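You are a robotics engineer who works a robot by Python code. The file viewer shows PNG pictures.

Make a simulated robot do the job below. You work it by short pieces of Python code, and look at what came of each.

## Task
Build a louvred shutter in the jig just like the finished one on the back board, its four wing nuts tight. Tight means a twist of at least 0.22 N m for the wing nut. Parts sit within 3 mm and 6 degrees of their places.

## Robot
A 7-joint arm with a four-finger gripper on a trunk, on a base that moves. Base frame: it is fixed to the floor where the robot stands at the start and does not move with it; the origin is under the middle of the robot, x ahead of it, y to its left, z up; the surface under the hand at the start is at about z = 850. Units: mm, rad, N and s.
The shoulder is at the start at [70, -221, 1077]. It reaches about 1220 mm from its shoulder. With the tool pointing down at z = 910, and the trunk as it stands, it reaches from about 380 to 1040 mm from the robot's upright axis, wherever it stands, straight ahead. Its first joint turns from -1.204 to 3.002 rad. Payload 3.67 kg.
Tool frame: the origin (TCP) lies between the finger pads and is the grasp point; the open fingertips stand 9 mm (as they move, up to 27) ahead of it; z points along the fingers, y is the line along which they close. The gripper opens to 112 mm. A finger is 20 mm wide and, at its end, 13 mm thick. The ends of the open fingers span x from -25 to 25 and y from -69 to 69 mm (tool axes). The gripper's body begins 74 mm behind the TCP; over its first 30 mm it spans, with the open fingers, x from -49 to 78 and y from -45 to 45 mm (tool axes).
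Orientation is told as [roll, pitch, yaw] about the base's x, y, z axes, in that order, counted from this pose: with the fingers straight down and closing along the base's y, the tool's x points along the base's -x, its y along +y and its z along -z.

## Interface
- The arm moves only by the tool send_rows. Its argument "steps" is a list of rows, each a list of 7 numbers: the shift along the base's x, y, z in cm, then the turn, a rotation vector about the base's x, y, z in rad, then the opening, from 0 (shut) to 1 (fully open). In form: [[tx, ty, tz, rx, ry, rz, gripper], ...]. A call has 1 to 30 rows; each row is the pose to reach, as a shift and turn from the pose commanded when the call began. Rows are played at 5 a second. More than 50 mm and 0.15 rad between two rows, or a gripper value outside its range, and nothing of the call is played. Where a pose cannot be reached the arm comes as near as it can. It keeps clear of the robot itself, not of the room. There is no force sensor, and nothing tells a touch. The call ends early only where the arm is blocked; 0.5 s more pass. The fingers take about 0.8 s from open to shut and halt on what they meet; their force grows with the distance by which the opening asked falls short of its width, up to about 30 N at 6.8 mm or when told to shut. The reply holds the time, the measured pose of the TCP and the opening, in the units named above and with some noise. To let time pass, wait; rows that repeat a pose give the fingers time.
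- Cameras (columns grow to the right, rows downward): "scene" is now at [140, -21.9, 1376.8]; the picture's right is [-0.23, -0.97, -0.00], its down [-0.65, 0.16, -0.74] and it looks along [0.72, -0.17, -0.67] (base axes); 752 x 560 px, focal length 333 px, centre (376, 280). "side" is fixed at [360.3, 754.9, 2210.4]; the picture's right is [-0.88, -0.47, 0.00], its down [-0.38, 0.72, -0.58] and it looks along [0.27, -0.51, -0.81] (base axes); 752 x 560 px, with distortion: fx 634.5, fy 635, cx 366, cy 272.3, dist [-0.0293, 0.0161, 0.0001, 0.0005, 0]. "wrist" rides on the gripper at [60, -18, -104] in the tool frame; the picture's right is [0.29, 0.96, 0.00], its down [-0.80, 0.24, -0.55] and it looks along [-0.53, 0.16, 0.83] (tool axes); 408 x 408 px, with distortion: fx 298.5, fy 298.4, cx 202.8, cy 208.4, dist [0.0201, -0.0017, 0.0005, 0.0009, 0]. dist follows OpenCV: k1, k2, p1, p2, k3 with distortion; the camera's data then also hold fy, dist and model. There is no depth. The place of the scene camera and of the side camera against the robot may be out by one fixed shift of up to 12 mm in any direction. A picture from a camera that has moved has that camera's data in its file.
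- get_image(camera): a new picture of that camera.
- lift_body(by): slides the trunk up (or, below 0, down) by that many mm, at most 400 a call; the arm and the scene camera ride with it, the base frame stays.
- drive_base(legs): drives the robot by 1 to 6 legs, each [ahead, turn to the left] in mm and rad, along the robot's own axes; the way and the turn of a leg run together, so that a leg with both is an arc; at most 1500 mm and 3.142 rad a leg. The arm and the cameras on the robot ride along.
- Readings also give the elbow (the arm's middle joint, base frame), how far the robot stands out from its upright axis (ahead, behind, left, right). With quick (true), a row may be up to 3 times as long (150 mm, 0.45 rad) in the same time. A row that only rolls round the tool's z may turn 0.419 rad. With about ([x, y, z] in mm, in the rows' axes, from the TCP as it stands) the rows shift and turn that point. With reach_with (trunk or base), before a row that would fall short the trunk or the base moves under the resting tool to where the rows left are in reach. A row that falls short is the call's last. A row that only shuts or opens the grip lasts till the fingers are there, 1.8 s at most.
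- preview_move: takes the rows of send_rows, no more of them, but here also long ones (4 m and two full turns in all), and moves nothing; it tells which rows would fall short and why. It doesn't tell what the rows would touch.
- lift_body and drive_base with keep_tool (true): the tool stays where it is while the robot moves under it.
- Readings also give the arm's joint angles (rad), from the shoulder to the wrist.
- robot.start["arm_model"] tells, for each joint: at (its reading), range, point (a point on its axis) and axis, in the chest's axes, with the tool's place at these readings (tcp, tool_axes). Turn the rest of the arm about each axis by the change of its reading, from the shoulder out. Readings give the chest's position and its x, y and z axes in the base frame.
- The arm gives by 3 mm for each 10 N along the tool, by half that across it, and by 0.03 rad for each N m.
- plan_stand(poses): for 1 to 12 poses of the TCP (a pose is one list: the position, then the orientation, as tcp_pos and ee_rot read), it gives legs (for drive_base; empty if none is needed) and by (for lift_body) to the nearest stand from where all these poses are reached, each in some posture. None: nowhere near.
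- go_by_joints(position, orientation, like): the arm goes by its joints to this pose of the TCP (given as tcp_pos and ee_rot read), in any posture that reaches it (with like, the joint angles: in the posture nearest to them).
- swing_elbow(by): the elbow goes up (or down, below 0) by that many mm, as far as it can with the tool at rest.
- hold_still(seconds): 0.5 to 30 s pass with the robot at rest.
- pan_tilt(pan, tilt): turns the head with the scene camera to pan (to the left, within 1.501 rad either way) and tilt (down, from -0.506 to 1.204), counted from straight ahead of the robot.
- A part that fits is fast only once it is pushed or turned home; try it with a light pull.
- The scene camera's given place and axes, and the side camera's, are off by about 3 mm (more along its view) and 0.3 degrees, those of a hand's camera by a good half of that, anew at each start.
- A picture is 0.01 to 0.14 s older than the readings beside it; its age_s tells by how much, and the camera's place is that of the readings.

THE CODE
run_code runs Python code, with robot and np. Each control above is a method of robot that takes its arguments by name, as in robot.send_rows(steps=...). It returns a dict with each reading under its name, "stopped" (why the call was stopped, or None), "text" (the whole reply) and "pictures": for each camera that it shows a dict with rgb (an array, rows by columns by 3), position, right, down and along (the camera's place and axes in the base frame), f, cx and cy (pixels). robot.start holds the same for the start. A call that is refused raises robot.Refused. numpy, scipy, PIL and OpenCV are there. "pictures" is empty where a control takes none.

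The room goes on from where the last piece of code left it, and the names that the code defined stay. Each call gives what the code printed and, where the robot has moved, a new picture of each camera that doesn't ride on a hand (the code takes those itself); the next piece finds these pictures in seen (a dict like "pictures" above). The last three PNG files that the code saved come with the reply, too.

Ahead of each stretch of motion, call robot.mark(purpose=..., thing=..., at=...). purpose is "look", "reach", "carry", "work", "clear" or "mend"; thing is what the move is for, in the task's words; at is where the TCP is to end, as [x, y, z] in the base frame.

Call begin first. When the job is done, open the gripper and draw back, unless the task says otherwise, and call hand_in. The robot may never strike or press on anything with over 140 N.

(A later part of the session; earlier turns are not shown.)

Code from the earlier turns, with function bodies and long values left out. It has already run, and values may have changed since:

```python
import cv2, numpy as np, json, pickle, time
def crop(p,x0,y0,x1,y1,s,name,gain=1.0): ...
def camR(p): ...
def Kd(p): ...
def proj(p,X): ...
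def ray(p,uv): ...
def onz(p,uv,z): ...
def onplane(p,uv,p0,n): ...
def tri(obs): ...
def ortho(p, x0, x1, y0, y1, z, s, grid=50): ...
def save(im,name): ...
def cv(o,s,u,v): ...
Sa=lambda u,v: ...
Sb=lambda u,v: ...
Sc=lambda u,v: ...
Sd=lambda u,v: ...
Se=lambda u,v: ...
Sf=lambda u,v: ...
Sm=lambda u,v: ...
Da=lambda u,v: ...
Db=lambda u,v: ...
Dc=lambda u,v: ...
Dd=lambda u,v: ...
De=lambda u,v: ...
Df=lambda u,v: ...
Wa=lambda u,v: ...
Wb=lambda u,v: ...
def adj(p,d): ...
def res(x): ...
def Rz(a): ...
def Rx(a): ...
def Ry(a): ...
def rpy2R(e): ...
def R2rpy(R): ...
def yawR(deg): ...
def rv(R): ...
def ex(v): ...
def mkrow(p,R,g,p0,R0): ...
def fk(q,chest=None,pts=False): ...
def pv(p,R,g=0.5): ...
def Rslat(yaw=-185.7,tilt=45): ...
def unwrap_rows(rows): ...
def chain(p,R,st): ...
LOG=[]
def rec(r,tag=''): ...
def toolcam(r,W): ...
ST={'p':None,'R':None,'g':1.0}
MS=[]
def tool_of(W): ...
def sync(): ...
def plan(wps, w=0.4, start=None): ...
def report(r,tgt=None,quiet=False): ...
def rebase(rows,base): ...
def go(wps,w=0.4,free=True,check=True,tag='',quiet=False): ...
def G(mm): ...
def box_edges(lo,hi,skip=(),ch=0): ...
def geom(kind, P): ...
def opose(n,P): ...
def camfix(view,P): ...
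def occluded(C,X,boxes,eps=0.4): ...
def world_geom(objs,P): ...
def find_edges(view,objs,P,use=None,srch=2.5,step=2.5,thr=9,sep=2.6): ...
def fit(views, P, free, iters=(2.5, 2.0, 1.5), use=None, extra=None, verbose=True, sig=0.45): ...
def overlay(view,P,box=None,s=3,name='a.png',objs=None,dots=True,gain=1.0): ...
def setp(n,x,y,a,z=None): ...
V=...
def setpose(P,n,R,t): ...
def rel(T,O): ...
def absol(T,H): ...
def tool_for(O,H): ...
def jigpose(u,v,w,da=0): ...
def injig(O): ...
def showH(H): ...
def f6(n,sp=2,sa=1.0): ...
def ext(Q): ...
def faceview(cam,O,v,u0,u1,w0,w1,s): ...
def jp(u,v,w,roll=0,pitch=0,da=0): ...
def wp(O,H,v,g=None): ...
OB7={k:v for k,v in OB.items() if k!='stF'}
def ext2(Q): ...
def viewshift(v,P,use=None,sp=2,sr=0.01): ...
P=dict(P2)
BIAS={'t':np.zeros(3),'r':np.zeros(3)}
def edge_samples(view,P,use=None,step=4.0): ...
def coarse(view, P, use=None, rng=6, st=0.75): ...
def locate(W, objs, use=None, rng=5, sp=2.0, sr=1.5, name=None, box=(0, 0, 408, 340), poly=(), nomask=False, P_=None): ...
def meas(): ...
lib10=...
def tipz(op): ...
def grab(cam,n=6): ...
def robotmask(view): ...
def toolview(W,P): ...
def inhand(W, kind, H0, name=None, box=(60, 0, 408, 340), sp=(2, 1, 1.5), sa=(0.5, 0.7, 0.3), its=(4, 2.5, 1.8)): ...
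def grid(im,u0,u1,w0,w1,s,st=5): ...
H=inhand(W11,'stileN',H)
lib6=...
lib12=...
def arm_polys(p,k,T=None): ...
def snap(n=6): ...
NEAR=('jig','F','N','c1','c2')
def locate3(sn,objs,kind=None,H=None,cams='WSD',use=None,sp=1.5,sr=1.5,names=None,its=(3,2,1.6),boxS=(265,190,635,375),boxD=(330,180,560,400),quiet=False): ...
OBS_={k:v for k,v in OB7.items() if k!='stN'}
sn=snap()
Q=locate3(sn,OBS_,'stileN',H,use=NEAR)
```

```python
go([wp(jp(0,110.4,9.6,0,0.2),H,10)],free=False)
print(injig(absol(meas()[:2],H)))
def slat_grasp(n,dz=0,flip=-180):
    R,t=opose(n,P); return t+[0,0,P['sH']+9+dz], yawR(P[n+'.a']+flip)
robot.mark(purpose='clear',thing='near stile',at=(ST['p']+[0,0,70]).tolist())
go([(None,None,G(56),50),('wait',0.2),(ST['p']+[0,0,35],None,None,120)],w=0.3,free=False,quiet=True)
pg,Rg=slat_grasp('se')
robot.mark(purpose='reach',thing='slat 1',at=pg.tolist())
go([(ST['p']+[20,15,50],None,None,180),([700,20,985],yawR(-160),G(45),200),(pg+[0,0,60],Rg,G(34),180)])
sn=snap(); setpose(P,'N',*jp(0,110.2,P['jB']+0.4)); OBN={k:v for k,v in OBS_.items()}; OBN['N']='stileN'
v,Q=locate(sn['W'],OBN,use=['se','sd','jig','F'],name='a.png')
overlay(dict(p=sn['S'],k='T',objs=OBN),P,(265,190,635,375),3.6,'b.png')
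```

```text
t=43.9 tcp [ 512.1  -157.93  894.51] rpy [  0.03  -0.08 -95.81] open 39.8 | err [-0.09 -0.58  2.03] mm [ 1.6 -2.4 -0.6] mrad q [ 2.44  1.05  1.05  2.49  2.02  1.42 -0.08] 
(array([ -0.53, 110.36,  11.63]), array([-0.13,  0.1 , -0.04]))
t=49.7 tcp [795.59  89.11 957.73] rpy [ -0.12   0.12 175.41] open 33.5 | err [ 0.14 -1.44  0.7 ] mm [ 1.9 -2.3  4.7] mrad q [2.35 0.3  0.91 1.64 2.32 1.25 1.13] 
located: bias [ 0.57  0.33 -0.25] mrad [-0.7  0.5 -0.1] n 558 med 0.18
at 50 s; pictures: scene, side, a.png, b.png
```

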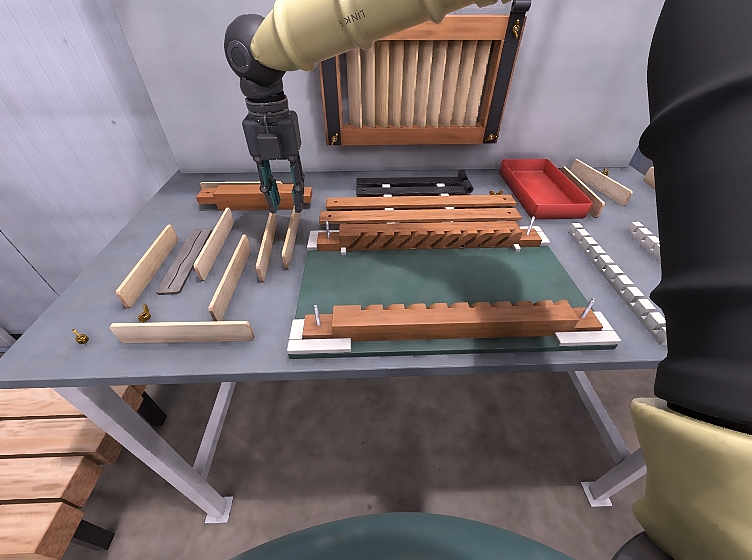

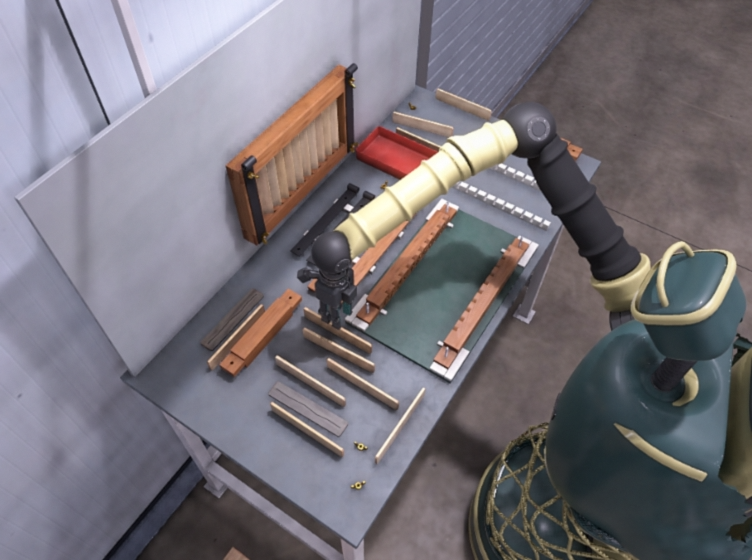

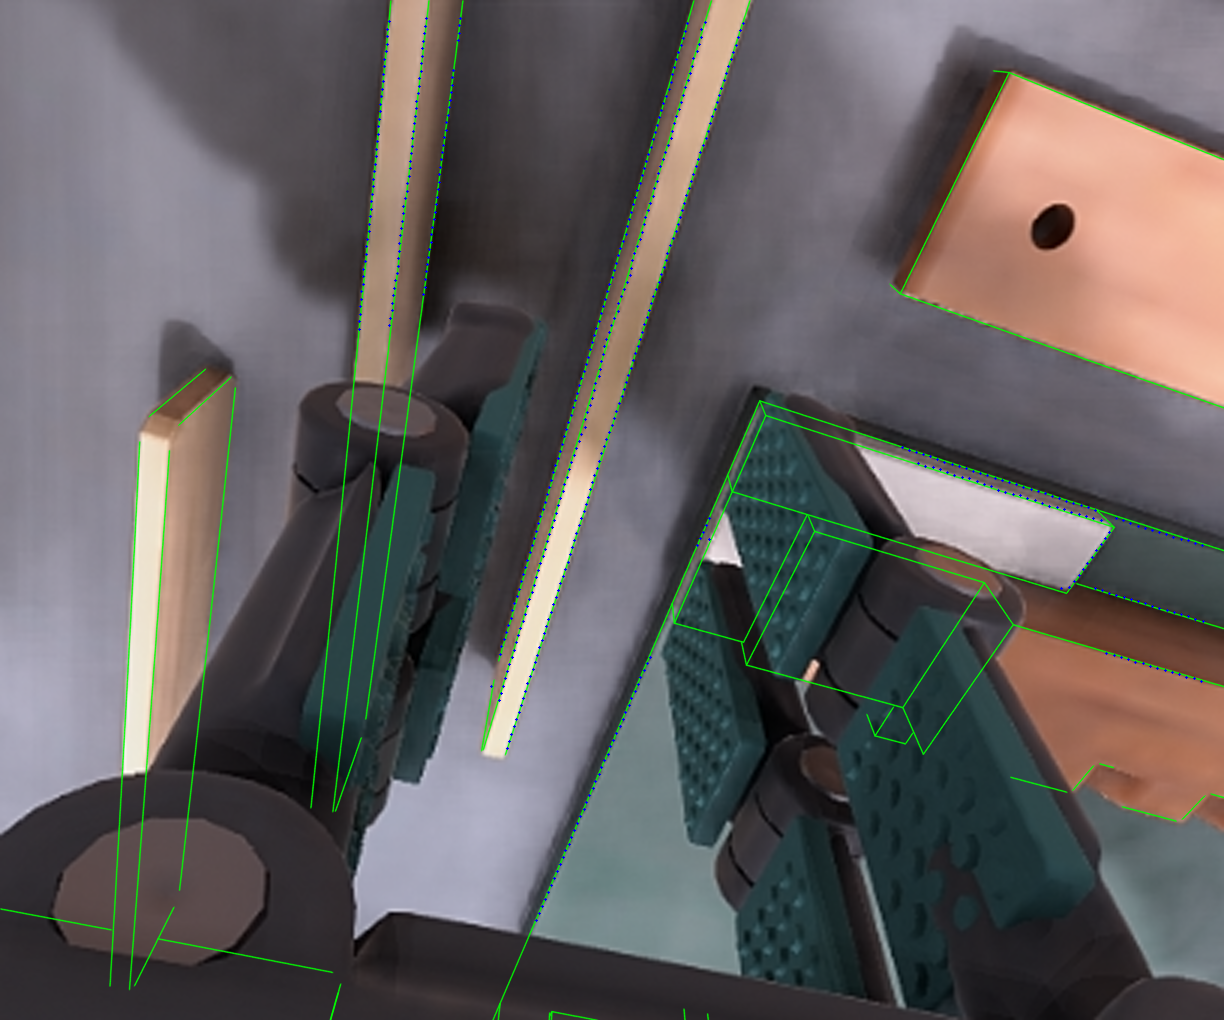

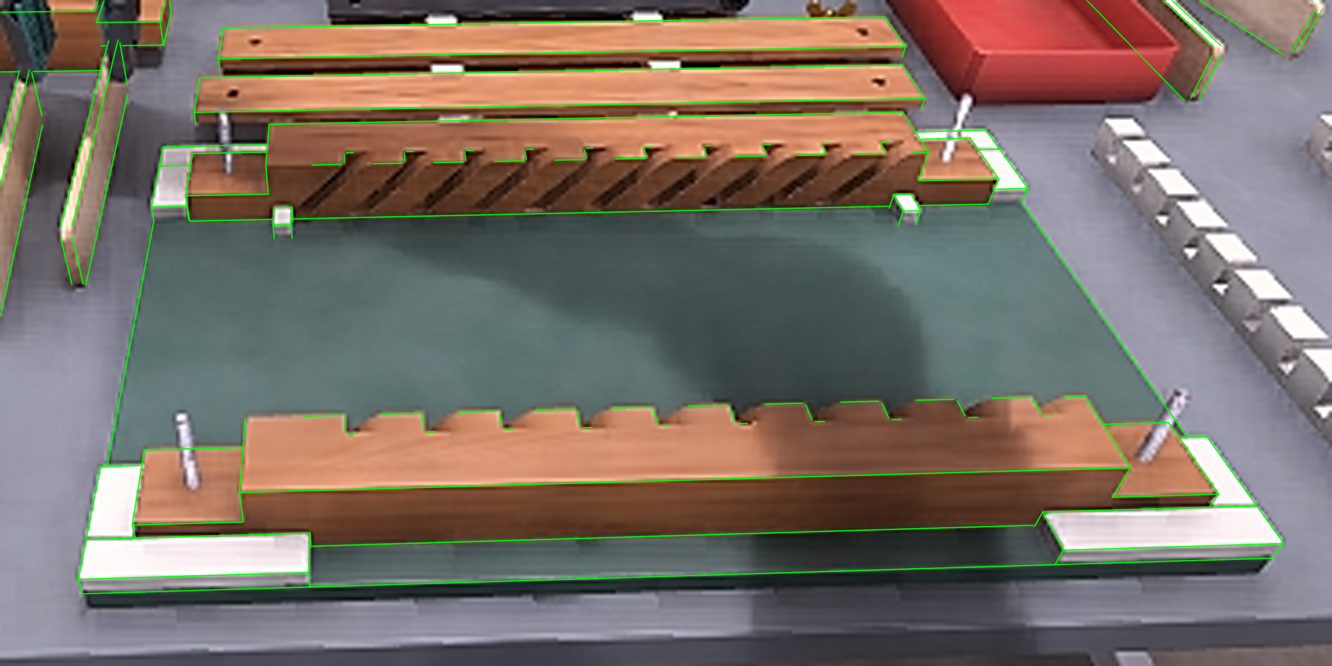

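```python
lib6=lib6.replace("""            for u in(-L,L): E.append((np.array([u,v,c+1]),np.array([u,v,H-c-1])))
""","""            for u in(-L,L): E.append((np.array([u,v,c+1]),np.array([u,v,H-c-1])))
        for e in(-1,1): E.append((np.array([e*(L-P.get('sC',3)),-W,H]),np.array([e*(L-P.get('sC',3)),W,H])))
"""); open('lib6.py','w').write(lib6); exec(lib6); exec(lib10)
V['S12']=dict(p=sn['S'],k='T',objs=OBN,id='vS12',poly=sn['pS']); V['D12']=dict(p=sn['D'],k='D',objs=OBN,id='vD12',poly=sn['pD']); V['W12']=dict(p=sn['W'],k='W',objs=OBN,id='vW12')
fr={'N.x':(None,1),'N.y':(None,1),'N.a':(None,.5),'N.z':(None,1),'F.x':(None,1),'F.y':(None,1),'F.a':(None,.5),'F.z':(None,1),'sC':(3,1)}
for i in range(6):
    P['vW12_%d'%i]=Q['tmp_%d'%i]; fr['vW12_%d'%i]=(None,1); fr['vS12_%d'%i]=(0,.3); fr['vD12_%d'%i]=(0,.3)
P['sC']=3
P=fit([V['S12'],V['D12'],V['W12']],P,fr,iters=(2,1.6))
print(injig(opose('N',P)),injig(opose('F',P)))
cam=camfix(V['W12'],P); Rc,tc=opose('c1',P)
def topview(cam,O,w,u0,u1,v0,v1,s):
    R,t=O; us=np.arange(u1,u0,-1/s); vs=np.arange(v0,v1,1/s); U,Vv=np.meshgrid(us,vs)
    uv=proj(cam,np.c_[U.ravel(),Vv.ravel(),np.full(U.size,w)]@R.T+t).astype(np.float32)
    return cv2.remap(cam['rgb'].astype(np.float32),uv[:,0].reshape(U.shape),uv[:,1].reshape(U.shape),cv2.INTER_CUBIC)
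tv=topview(cam,(Rc,tc),P['cT'],180,225,-25,25,16); m=tv[...,0]<130; m[:200]=0;m[600:]=0;m[:,:250]=0
ys,xs=np.nonzero(m); print('hole u,v',225-xs.mean()/16,-25+ys.mean()/16,'dia',2*np.sqrt(m.sum()/np.pi)/16); save(tv,'a.png')
v,Q=locate(sn['W'],OBN,use=['se'],rng=0); sync()
pg,Rg=slat_grasp('se')
go([(pg+[0,0,22],Rg,G(22),90),(pg,Rg,G(20),55),('wait',0.1),(None,None,0,50),('wait',0.4)],w=0.3,free=False)
W13=grab('wrist',8)
H=inhand(W13,'slat',rel(meas()[:2],opose('se',P)),'b.png',sp=(0.05,1,1.5),sa=(1,0.7,0.3))
```

```text
views: [(1768, 0.14), (667, 0.11), (695, 0.21)]
N.x 512.74±0.19, N.y -158.26±0.15, N.a 84.20±0.04, N.z 11.22±0.22, F.x 731.69±0.15, F.y -179.73±0.20, F.a 84.16±0.07, F.z 11.43±0.17, sC 2.16±0.16, vW12_0 0.25±0.19, vS12_0 0.07±0.12, vD12_0 0.01±0.25, vW12_1 -0.53±0.16, vS12_1 0.00±0.15, vD12_1 0.03±0.24, vW12_2 0.46±0.13, vS12_2 0.04±0.15, vD12_2 0.01±0.27, vW12_3 -0.88±0.78, vS12_3 -0.18±0.19, vD12_3 0.01±0.16, vW12_4 -0.88±0.92, vS12_4 0.07±0.23, vD12_4 -0.02±0.19, vW12_5 -1.55±0.46, vS12_5 0.09±0.20, vD12_5 0.09±0.22
(array([ -0.38, 109.82,  11.22]), array([ 0.  ,  0.  , -0.01])) (array([   0.35, -110.17,   11.43]), array([ 0.  ,  0.  , -0.05]))
hole u,v 197.11880710754943 0.10744176902336733 dia 8.14907356728931
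located: bias [ 0.29  0.37 -0.13] mrad [-0.5  0.1  0.6] n 289 med 0.14
t=52.1 tcp [795.37  92.42 896.45] rpy [  0.18  -0.04 175.07] open 5.9 | err [-0.08  1.86 -0.57] mm [-3.   1.  -1.1] mrad q [2.3  0.29 0.88 1.67 2.28 1.17 1.16] 
n 187 in hand: t [ 0.28  0.05 47.02] rot [179.84  -0.2    0.07]
at 52 s; pictures: scene, side, a.png, b.png
```

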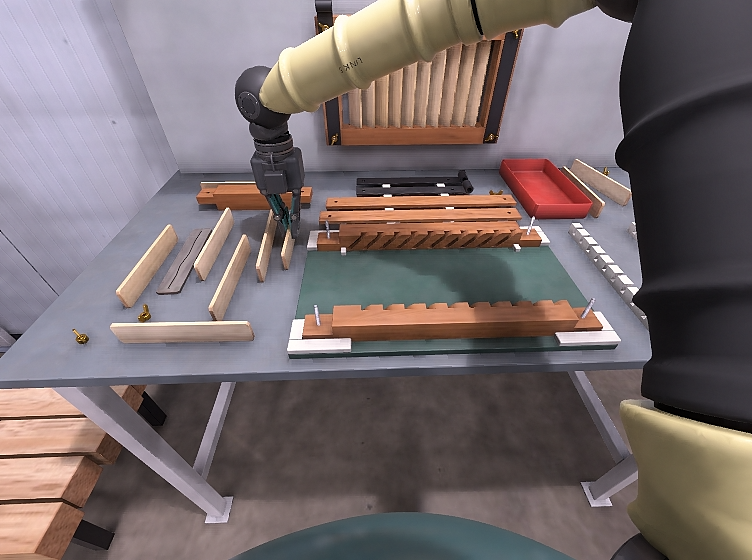

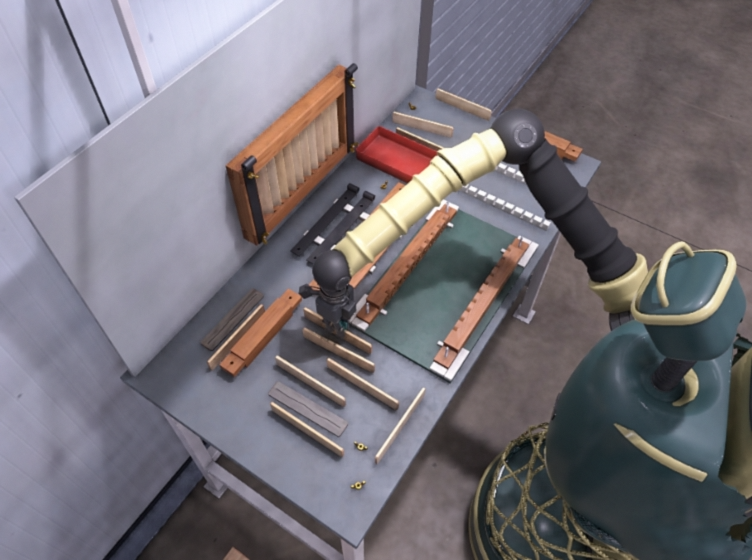

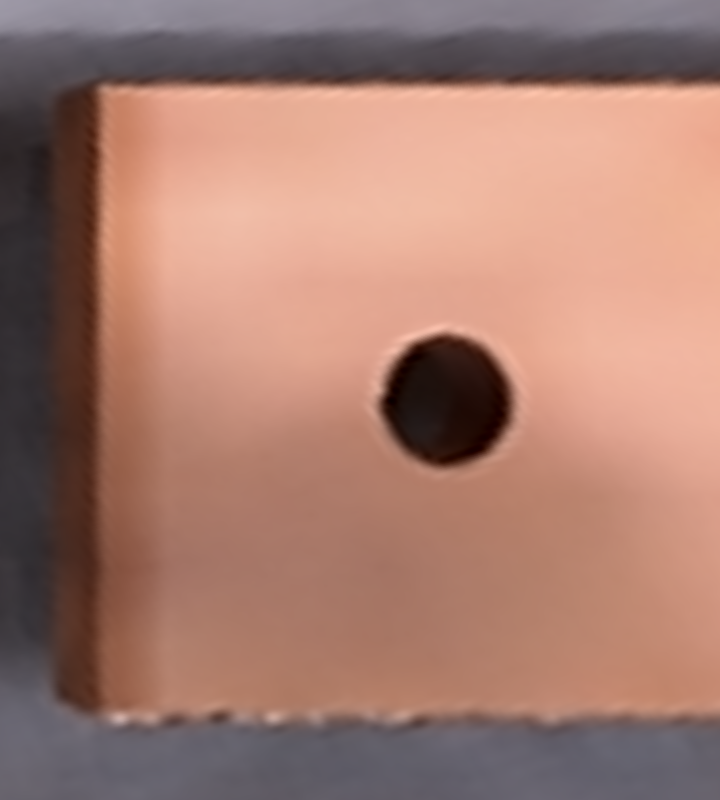

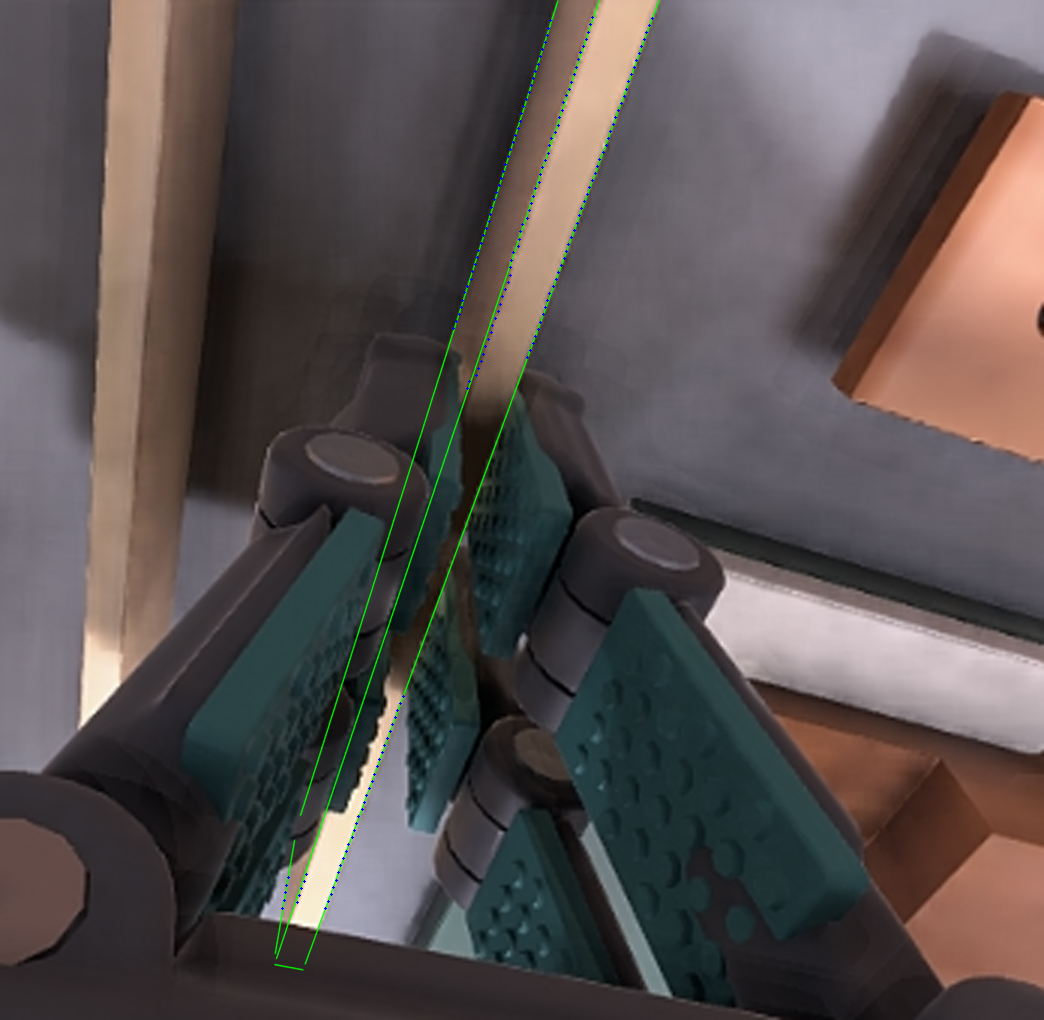

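```python
lib13 = r'''
TR={'p':None,'R':None}; ERR=[]
def go(wps,w=0.4,free=True,check=True,tag='',quiet=False,gain=0.5):
    rows,end=plan(wps,w)
    if check:
        idx=np.unique(np.round(np.linspace(0,len(rows)-1,min(30,len(rows)))).astype(int))
        t=robot.preview_move(steps=rows[idx].tolist())['text']
        if not t.startswith('every'):
            print('NOT MOVED:',t); raise RuntimeError('preview')
    if TR['p'] is None: TR['p'],TR['R']=tool_of(meas()[2])
    nch=int(np.ceil(len(rows)/30)); cuts=np.round(np.linspace(0,len(rows),nch+1)).astype(int)
    for a,b in zip(cuts[:-1],cuts[1:]):
        rr=rows[a:b] if a==0 else rebase(rows[a:b],rows[a-1])
        r=rec(robot.send_rows(steps=rr.tolist()),tag)
        if r['stopped']: break
    ST['p'],ST['R'],ST['g']=end; ST['r']=r
    TR['p']=TR['p']+rows[-1,:3]*10; TR['R']=ex(rows[-1,3:6])@TR['R']
    p,R=report(r,end,quiet)
    pr,Rr=tool_of(MS[-1][2]); ERR.append((free,pr.copy(),pr-TR['p'],rv(Rr@TR['R'].T)*1000,r['joint angles']))
    if not quiet: print('   vs sum of rows',np.round(ERR[-1][2],2),np.round(ERR[-1][3],1),'trunk',r['trunk travel left (down, up)'][0])
    if r['stopped']:
        print(r['text']); ST['p'],ST['R']=p,R; TR['p']=None; raise RuntimeError('stopped')
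    return p,R
def soft(gain=0.6):
    # move my belief of the commanded pose part of the way to where the hand is seen to be
    p,R,_=meas(); ST['p']=ST['p']+gain*(p-ST['p']); ST['R']=ex(gain*rv(R@ST['R'].T))@ST['R']
def slotpose(k,ws,line=26.8,dv=0,roll=45,da=0):
    return jp(P['slU']+(k-4.5)*P['slP']+line-ws,-0.17+dv,11.3+ws,roll,0,-90+da)
def inslot(O,k):
    t,e=injig(O); ws=t[2]-11.3; du=t[0]-(P['slU']+(k-4.5)*P['slP'])
    R=opose('jig',P)[0].T@O[0]; ends=[t+s*95*R[:,0] for s in(1,-1)]
    ln=[x[0]-(P['slU']+(k-4.5)*P['slP'])+x[2]-11.3 for x in ends]
    return 'ws %.1f line %.1f (far %.1f near %.1f) v %.1f roll %.1f pitch %.2f yaw %.2f'%(ws,du+ws,ln[0],ln[1],t[1],e[0],e[1],e[2]+90)
'''
open('lib13.py','w').write(lib13); exec(lib13)
soft()
k=9; OBN.pop('se')
robot.mark(purpose='carry',thing='slat 1',at=tool_for(slotpose(k,5.3),H)[0].tolist())
go([(ST['p']+[0,0,70],None,None,140),wp(slotpose(k,85,40),H,200),wp(slotpose(k,62),H,110),wp(slotpose(k,43),H,70),('wait',0.2)])
sn=snap(); print(inslot(absol(meas()[:2],H),k))
Q=locate3(sn,OBN,'slat',H,use=NEAR,names=('a.png','b.png','c.png'),boxS=(265,190,535,375)); print(inslot(opose('h',Q),k))
```

```text
t=55.4 tcp [628.97 -86.31 936.67] rpy [-45.17  -0.17 173.93] open 5.9 | err [-1.38 -1.99 -0.23] mm [ 0.9  6.3 -3.2] mrad q [2.43 1.16 0.9  2.3  2.26 0.75 1.04] 
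   vs sum of rows [-1.34 -2.74 -0.  ] [ 2.   5.2 -3.2] trunk -415.0
ws 42.8 line 24.5 (far 23.6 near 25.4) v 1.1 roll 45.0 pitch 0.36 yaw -0.18
located: bias [ 0.71  0.81 -0.7 ] mrad [ 1.  -1.4  0.9] n [62, 929, 560] sd [0.34 0.32 0.29 1.19 1.39 1.16]
ws 42.3 line 24.5 (far 23.7 near 25.2) v 0.7 roll 45.1 pitch 0.28 yaw -0.16
at 55 s; pictures: scene, side, a.png, b.png, c.png
```

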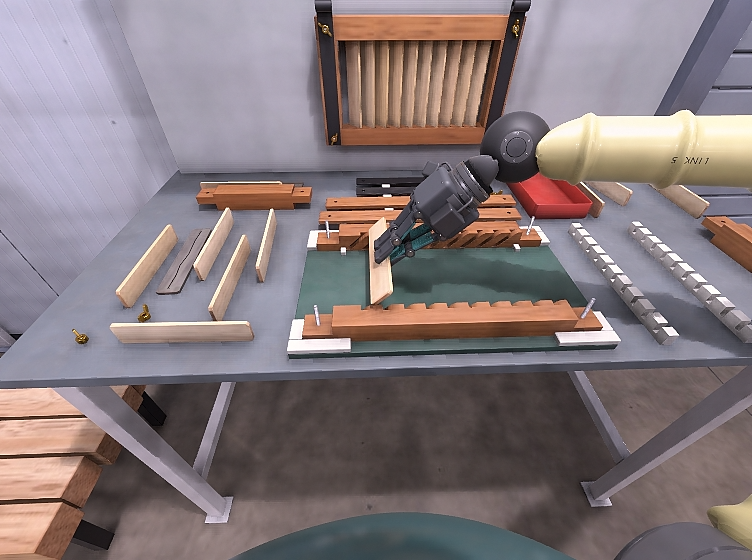

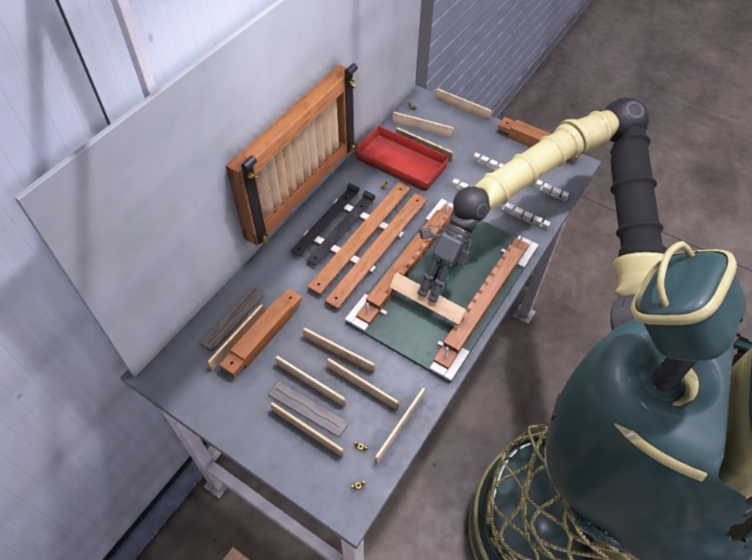

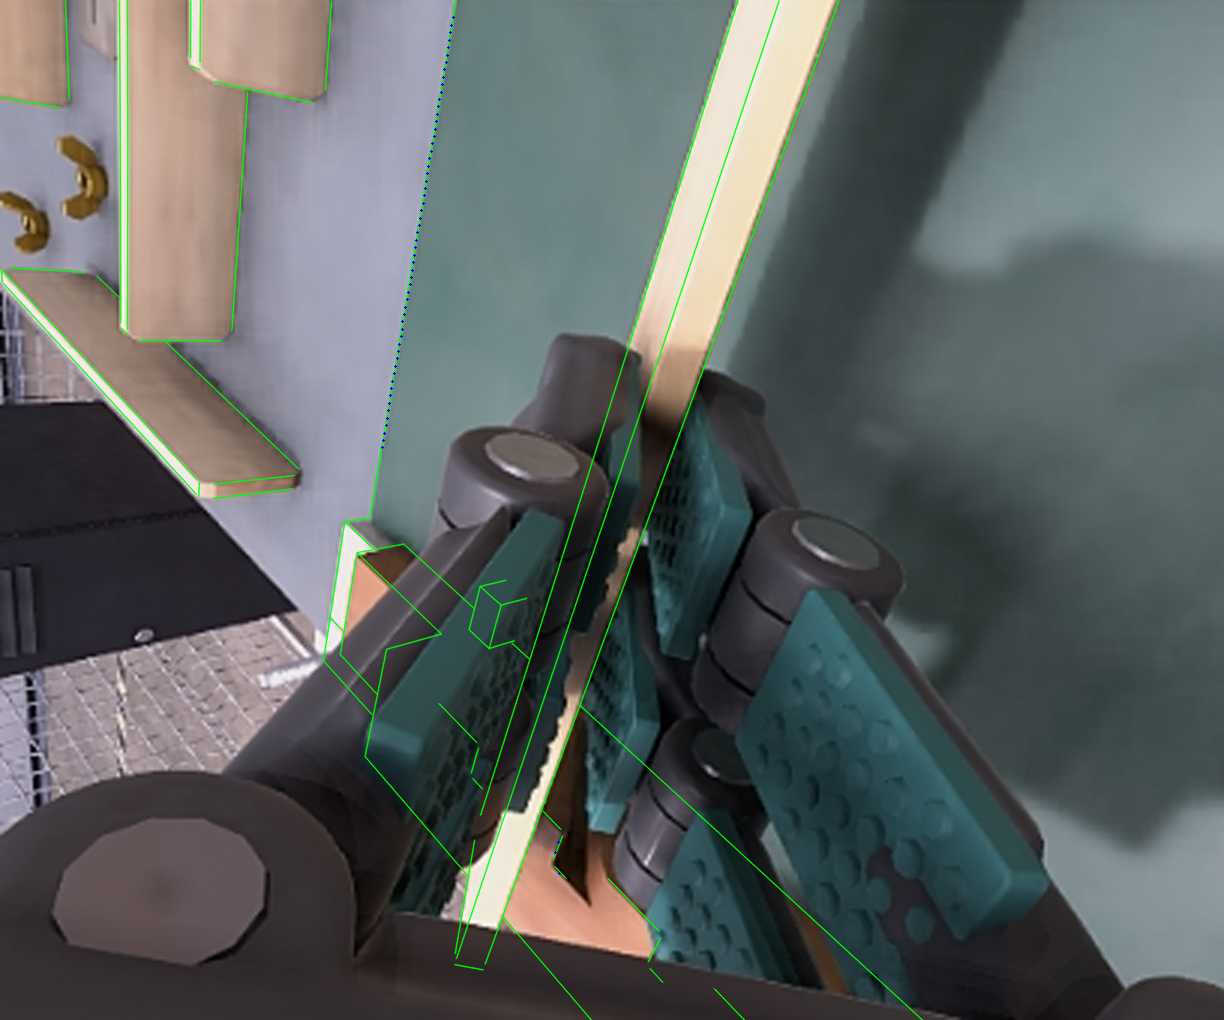

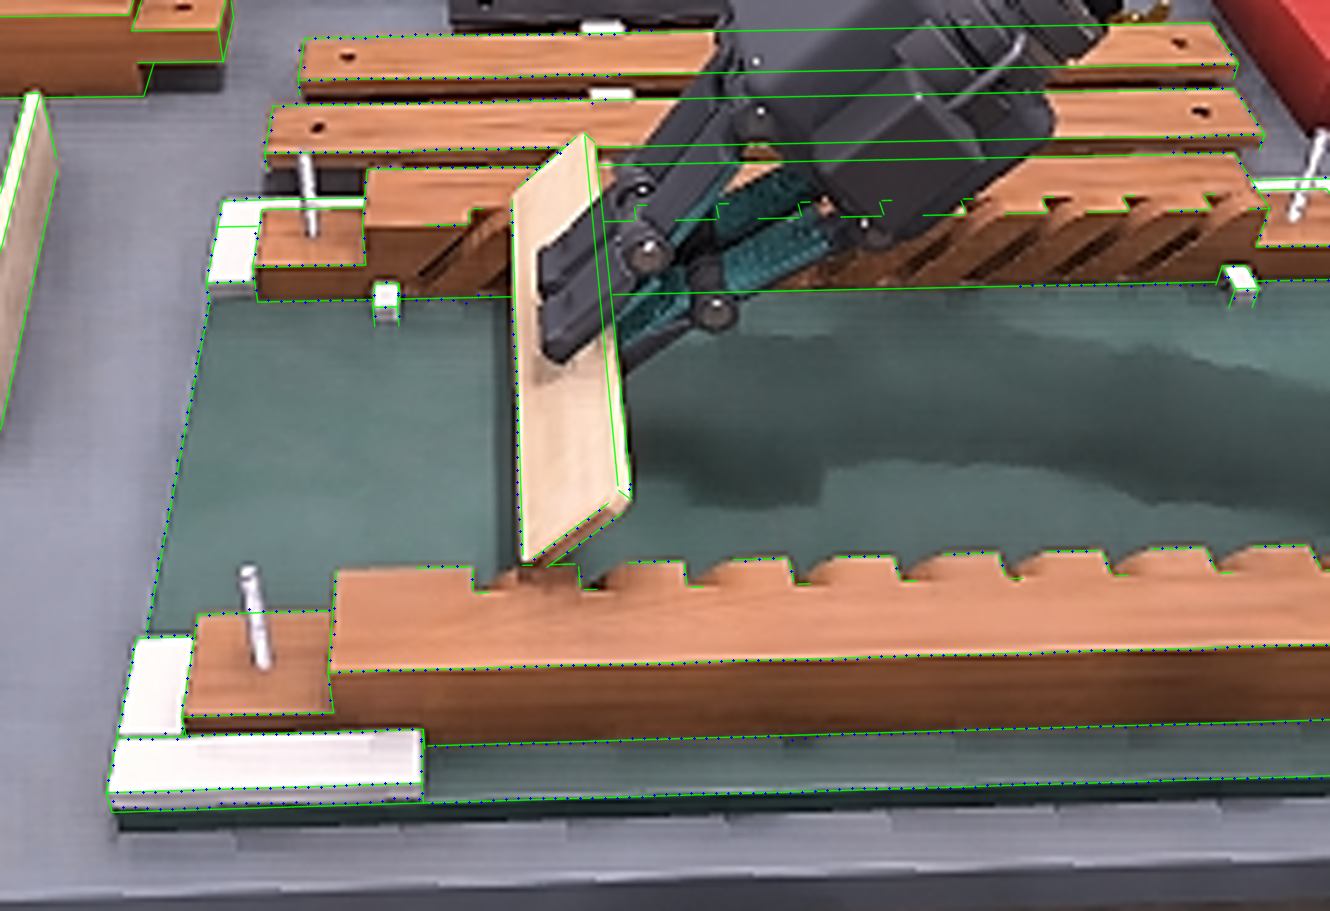

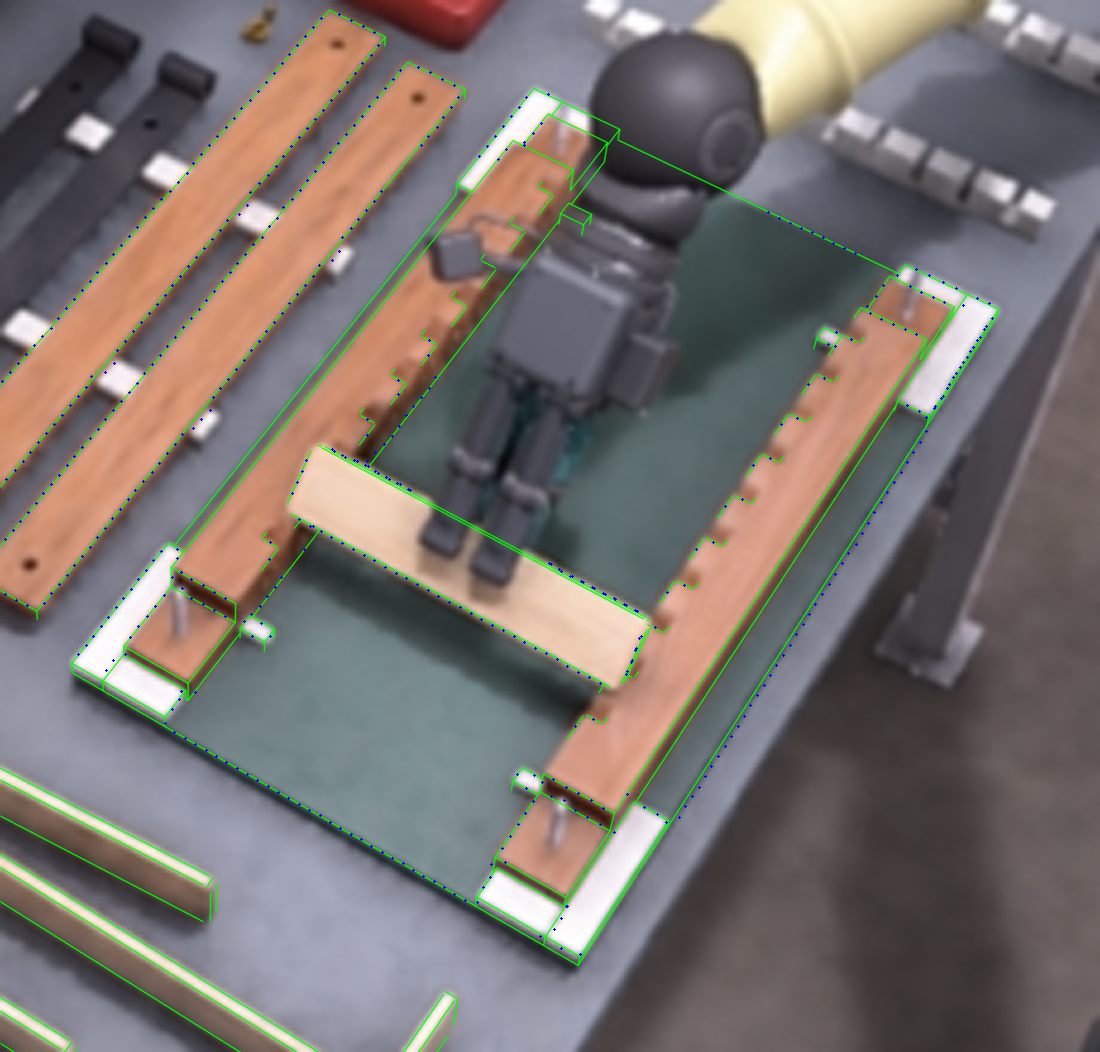

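```python
soft(0.7)
go([wp(slotpose(k,37,da=0.15),H,30),wp(slotpose(k,20,da=0.15),H,35)],w=0.3)
sn=snap(); print(inslot(absol(meas()[:2],H),k))
Q=locate3(sn,OBN,'slat',H,use=NEAR,names=(None,'b.png',None),boxS=(265,190,535,375)); print(inslot(opose('h',Q),k))
_=inhand(sn['W'],'slat',H,sp=(0.05,1,1.5),sa=(1,0.7,0.3))
```

```text
t=57.1 tcp [634.4  -62.05 914.29] rpy [-45.48   0.23 174.21] open 5.9 | err [ 1.64 -0.6   0.39] mm [ 5.6 -1.3 -0.9] mrad q [2.38 1.1  0.88 2.3  2.23 0.66 1.05] 
   vs sum of rows [ 0.59 -2.87  0.63] [ 6.9  2.5 -3.2] trunk -415.0
ws 20.6 line 27.1 (far 27.4 near 26.9) v -1.9 roll 45.3 pitch -0.04 yaw 0.10
located: bias [ 0.22  1.3  -0.92] mrad [ 1.  -0.9  0.5] n [61, 914, 554] sd [0.46 0.33 0.28 1.35 1.4  1.27]
ws 20.4 line 27.3 (far 27.5 near 27.2) v -1.4 roll 45.3 pitch -0.01 yaw 0.07
n 125 in hand: t [ 0.28 -0.08 47.67] rot [-179.87   -0.21    0.04]
at 57 s; pictures: scene, side, b.png
```

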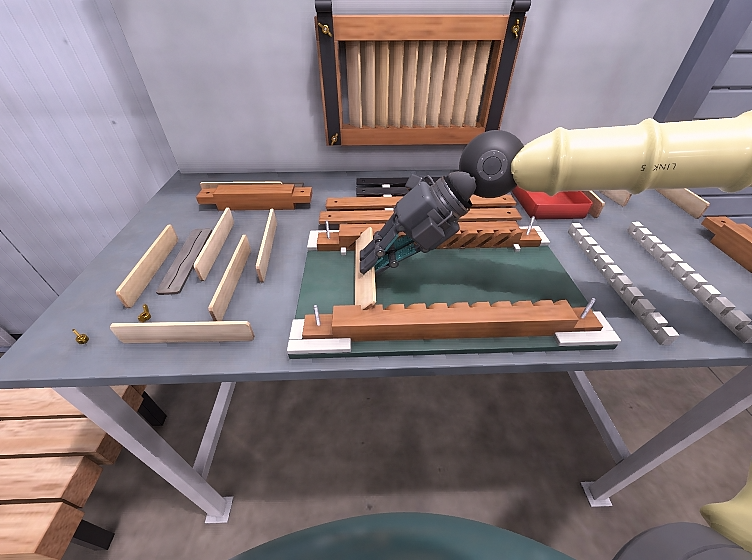

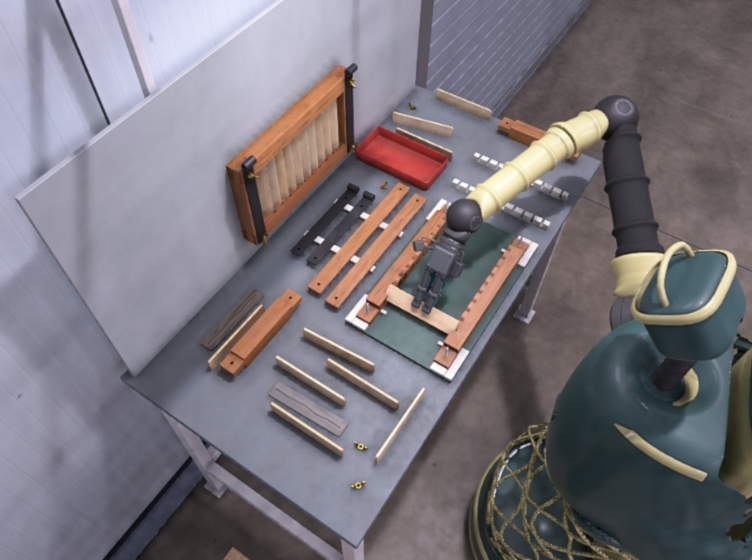

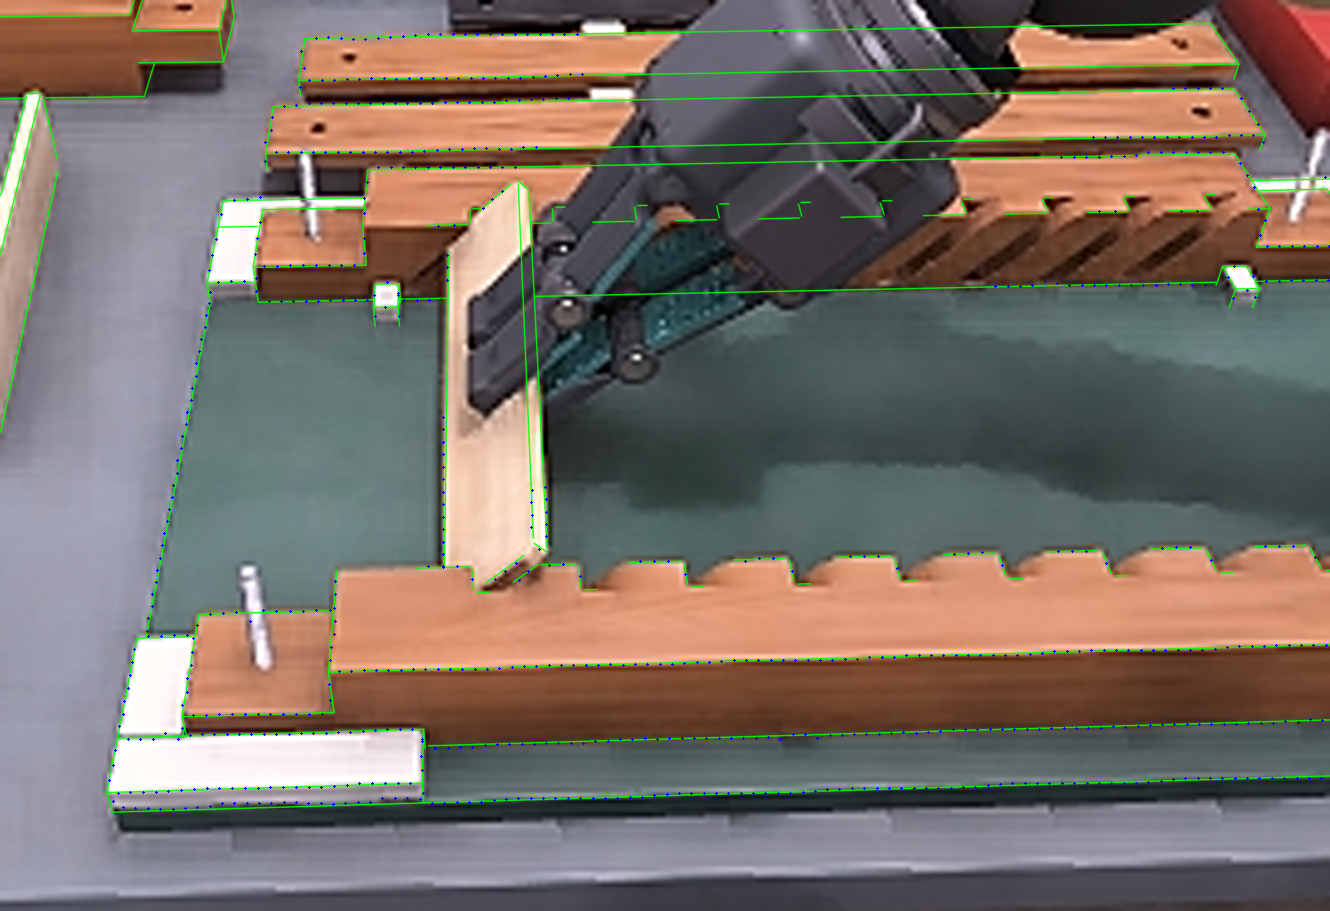

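```python
soft(0.7)
go([wp(slotpose(k,4.5,26.8,da=0.15),H,35)],w=0.3)
sn=snap(); print(inslot(absol(meas()[:2],H),k))
Q=locate3(sn,OBN,'slat',H,use=NEAR,names=(None,'b.png',None),boxS=(265,190,535,375)); print(inslot(opose('h',Q),k))
_=inhand(sn['W'],'slat',H,sp=(0.05,1,1.5),sa=(1,0.7,0.3))
```

```text
t=58.4 tcp [633.08 -45.39 898.82] rpy [-45.25   0.13 174.43] open 5.9 | err [-1.24  0.63  0.41] mm [1.8 1.  2.9] mrad q [2.36 1.06 0.87 2.31 2.21 0.61 1.07] 
   vs sum of rows [-0.99 -2.21  0.99] [7.1 3.8 0.1] trunk -415.0
ws 5.0 line 27.8 (far 28.3 near 27.4) v 1.3 roll 45.1 pitch 0.07 yaw 0.32
located: bias [0.21 0.61 0.03] mrad [-0.1 -0.3 -0.7] n [60, 876, 530] sd [1.5  0.33 0.27 1.44 1.41 1.35]
ws 5.9 line 28.0 (far 28.3 near 27.8) v 1.2 roll 45.0 pitch 0.09 yaw 0.25
n 126 in hand: t [ 0.28 -0.1  47.73] rot [-179.84   -0.04    0.03]
at 58 s; pictures: scene, side, b.png
```

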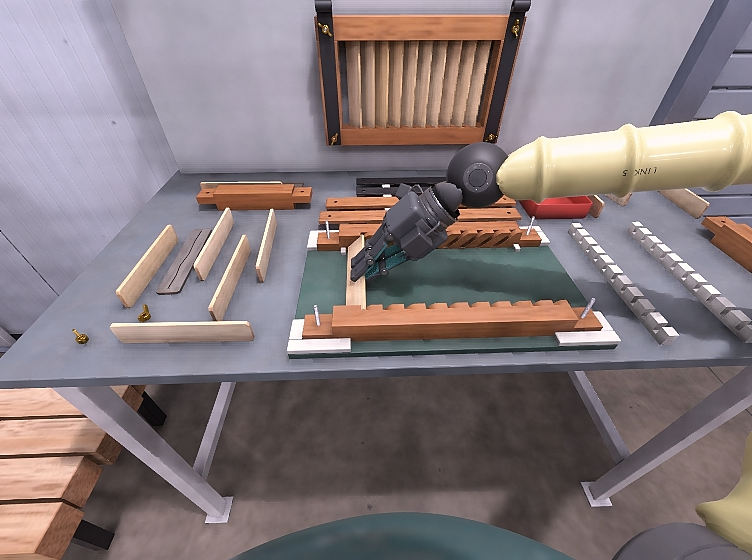

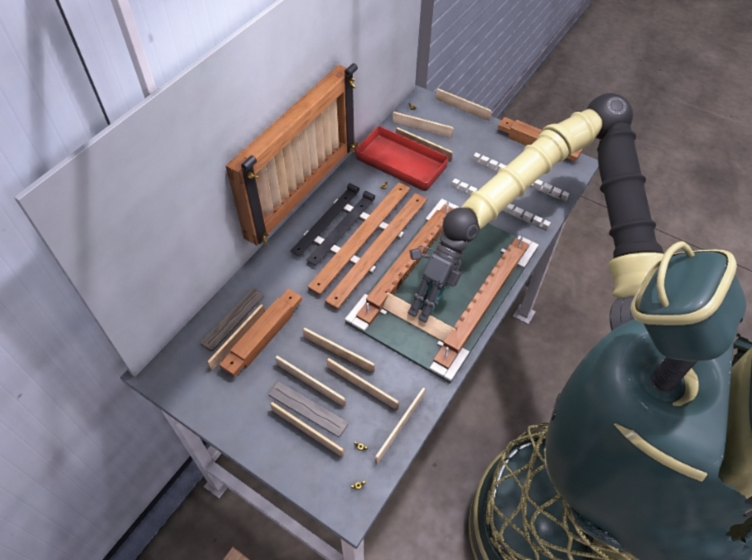

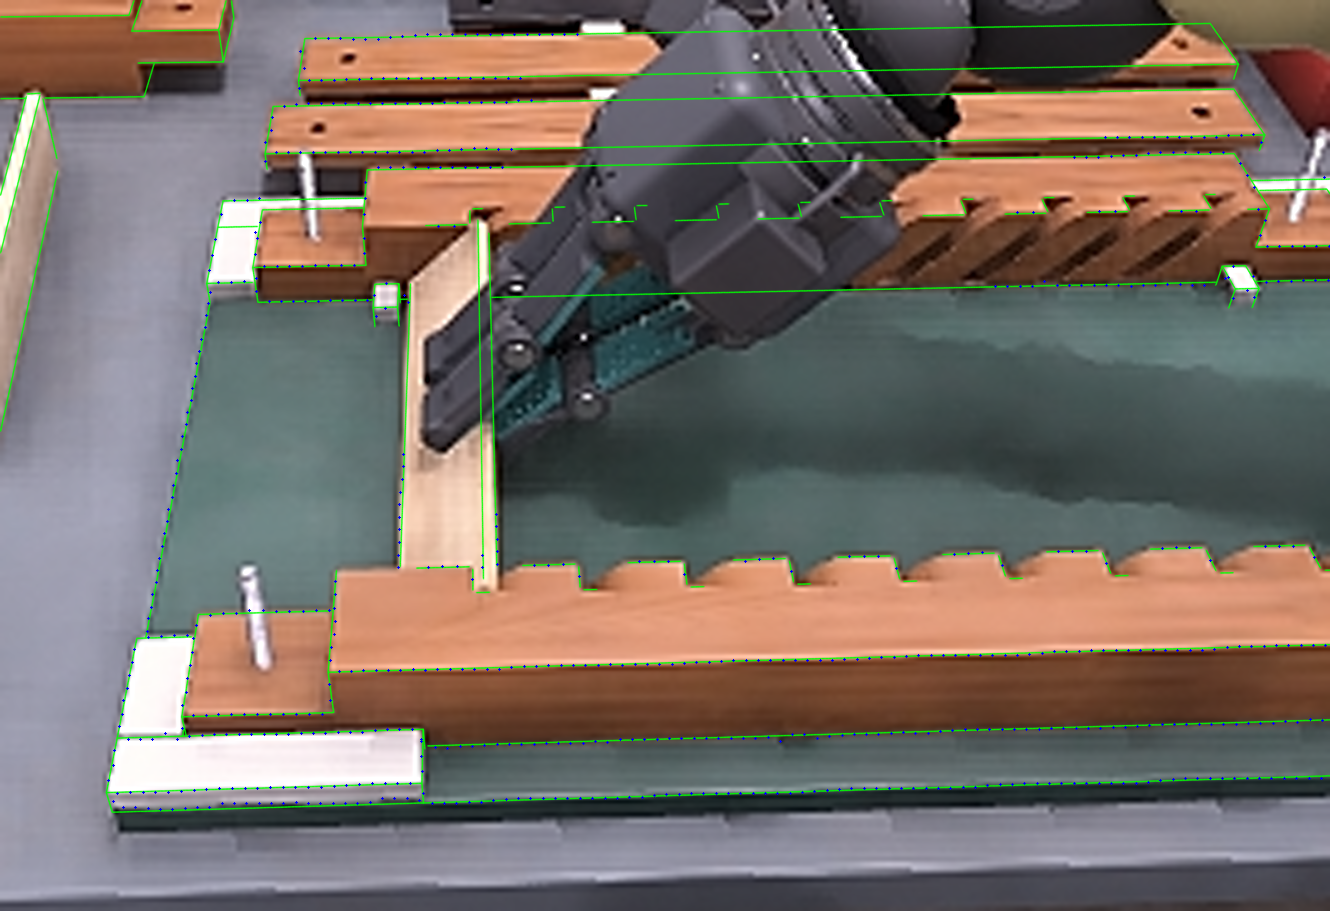

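```python
lib14 = r'''
def release_slat(name):
    back=ST['p']-ST['R'][:,2]*30
    robot.mark(purpose='clear',thing=name,at=back.tolist())
    go([(None,None,G(14),50),('wait',0.25),(back,None,None,90)],w=0.3,quiet=True)
def hover_slat(n,name,via=(),flip=-180,op=34):
    pg,Rg=slat_grasp(n,flip=flip)
    robot.mark(purpose='reach',thing=name,at=pg.tolist())
    go(list(via)+[(pg+[0,0,55],Rg,G(op),190)])
def fit_placed(sn,n,k):
    global P
    Q=dict(P); setpose(Q,n,*slotpose(k,5.1,26.4)); OBN[n]='slat'
    fr=f6(n,1.5,0.3); fr[n+'.r']=(None,1.5)
    Q=fit([dict(p=sn['S'],k='T',objs=OBN,poly=sn['pS'],use=[n]),dict(p=sn['D'],k='D',objs=OBN,poly=sn['pD'],use=[n])],Q,fr,iters=(2,1.6),verbose=False)
    print(n,'lies at',inslot(opose(n,Q),k)); P.update({a:Q[a] for a in fr})
'''
open('lib14.py','w').write(lib14); exec(lib14)
release_slat('slat 1')
hover_slat('sd','slat 2',via=[(ST['p']+[10,-5,45],None,G(24),150)])
sn=snap(); fit_placed(sn,'p9',9)
v,Q=locate(sn['W'],OBN,use=['sd'],name='a.png',rng=3)
crop(sn['S'],265,190,535,375,4.9,'b.png')
```

```text
t=62.5 tcp [765.04 136.21 953.13] rpy [  0.02  -0.08 177.93] open 33.0 | err [-0.94 -0.82  1.11] mm [-0.2  1.4  0.5] mrad q [2.35 0.24 0.94 1.65 2.35 1.23 1.15] 
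   vs sum of rows [-0.7  -2.96  0.73] [ 5.8  1.6 -2.2] trunk -415.0
p9 lies at ws 6.7 line 29.8 (far 30.0 near 29.5) v -0.2 roll 46.4 pitch 0.02 yaw 0.17
located: bias [1.42 0.68 0.39] mrad [-0.9  0.3  1. ] n 292 med 0.14
at 63 s; pictures: scene, side, a.png, b.png
```

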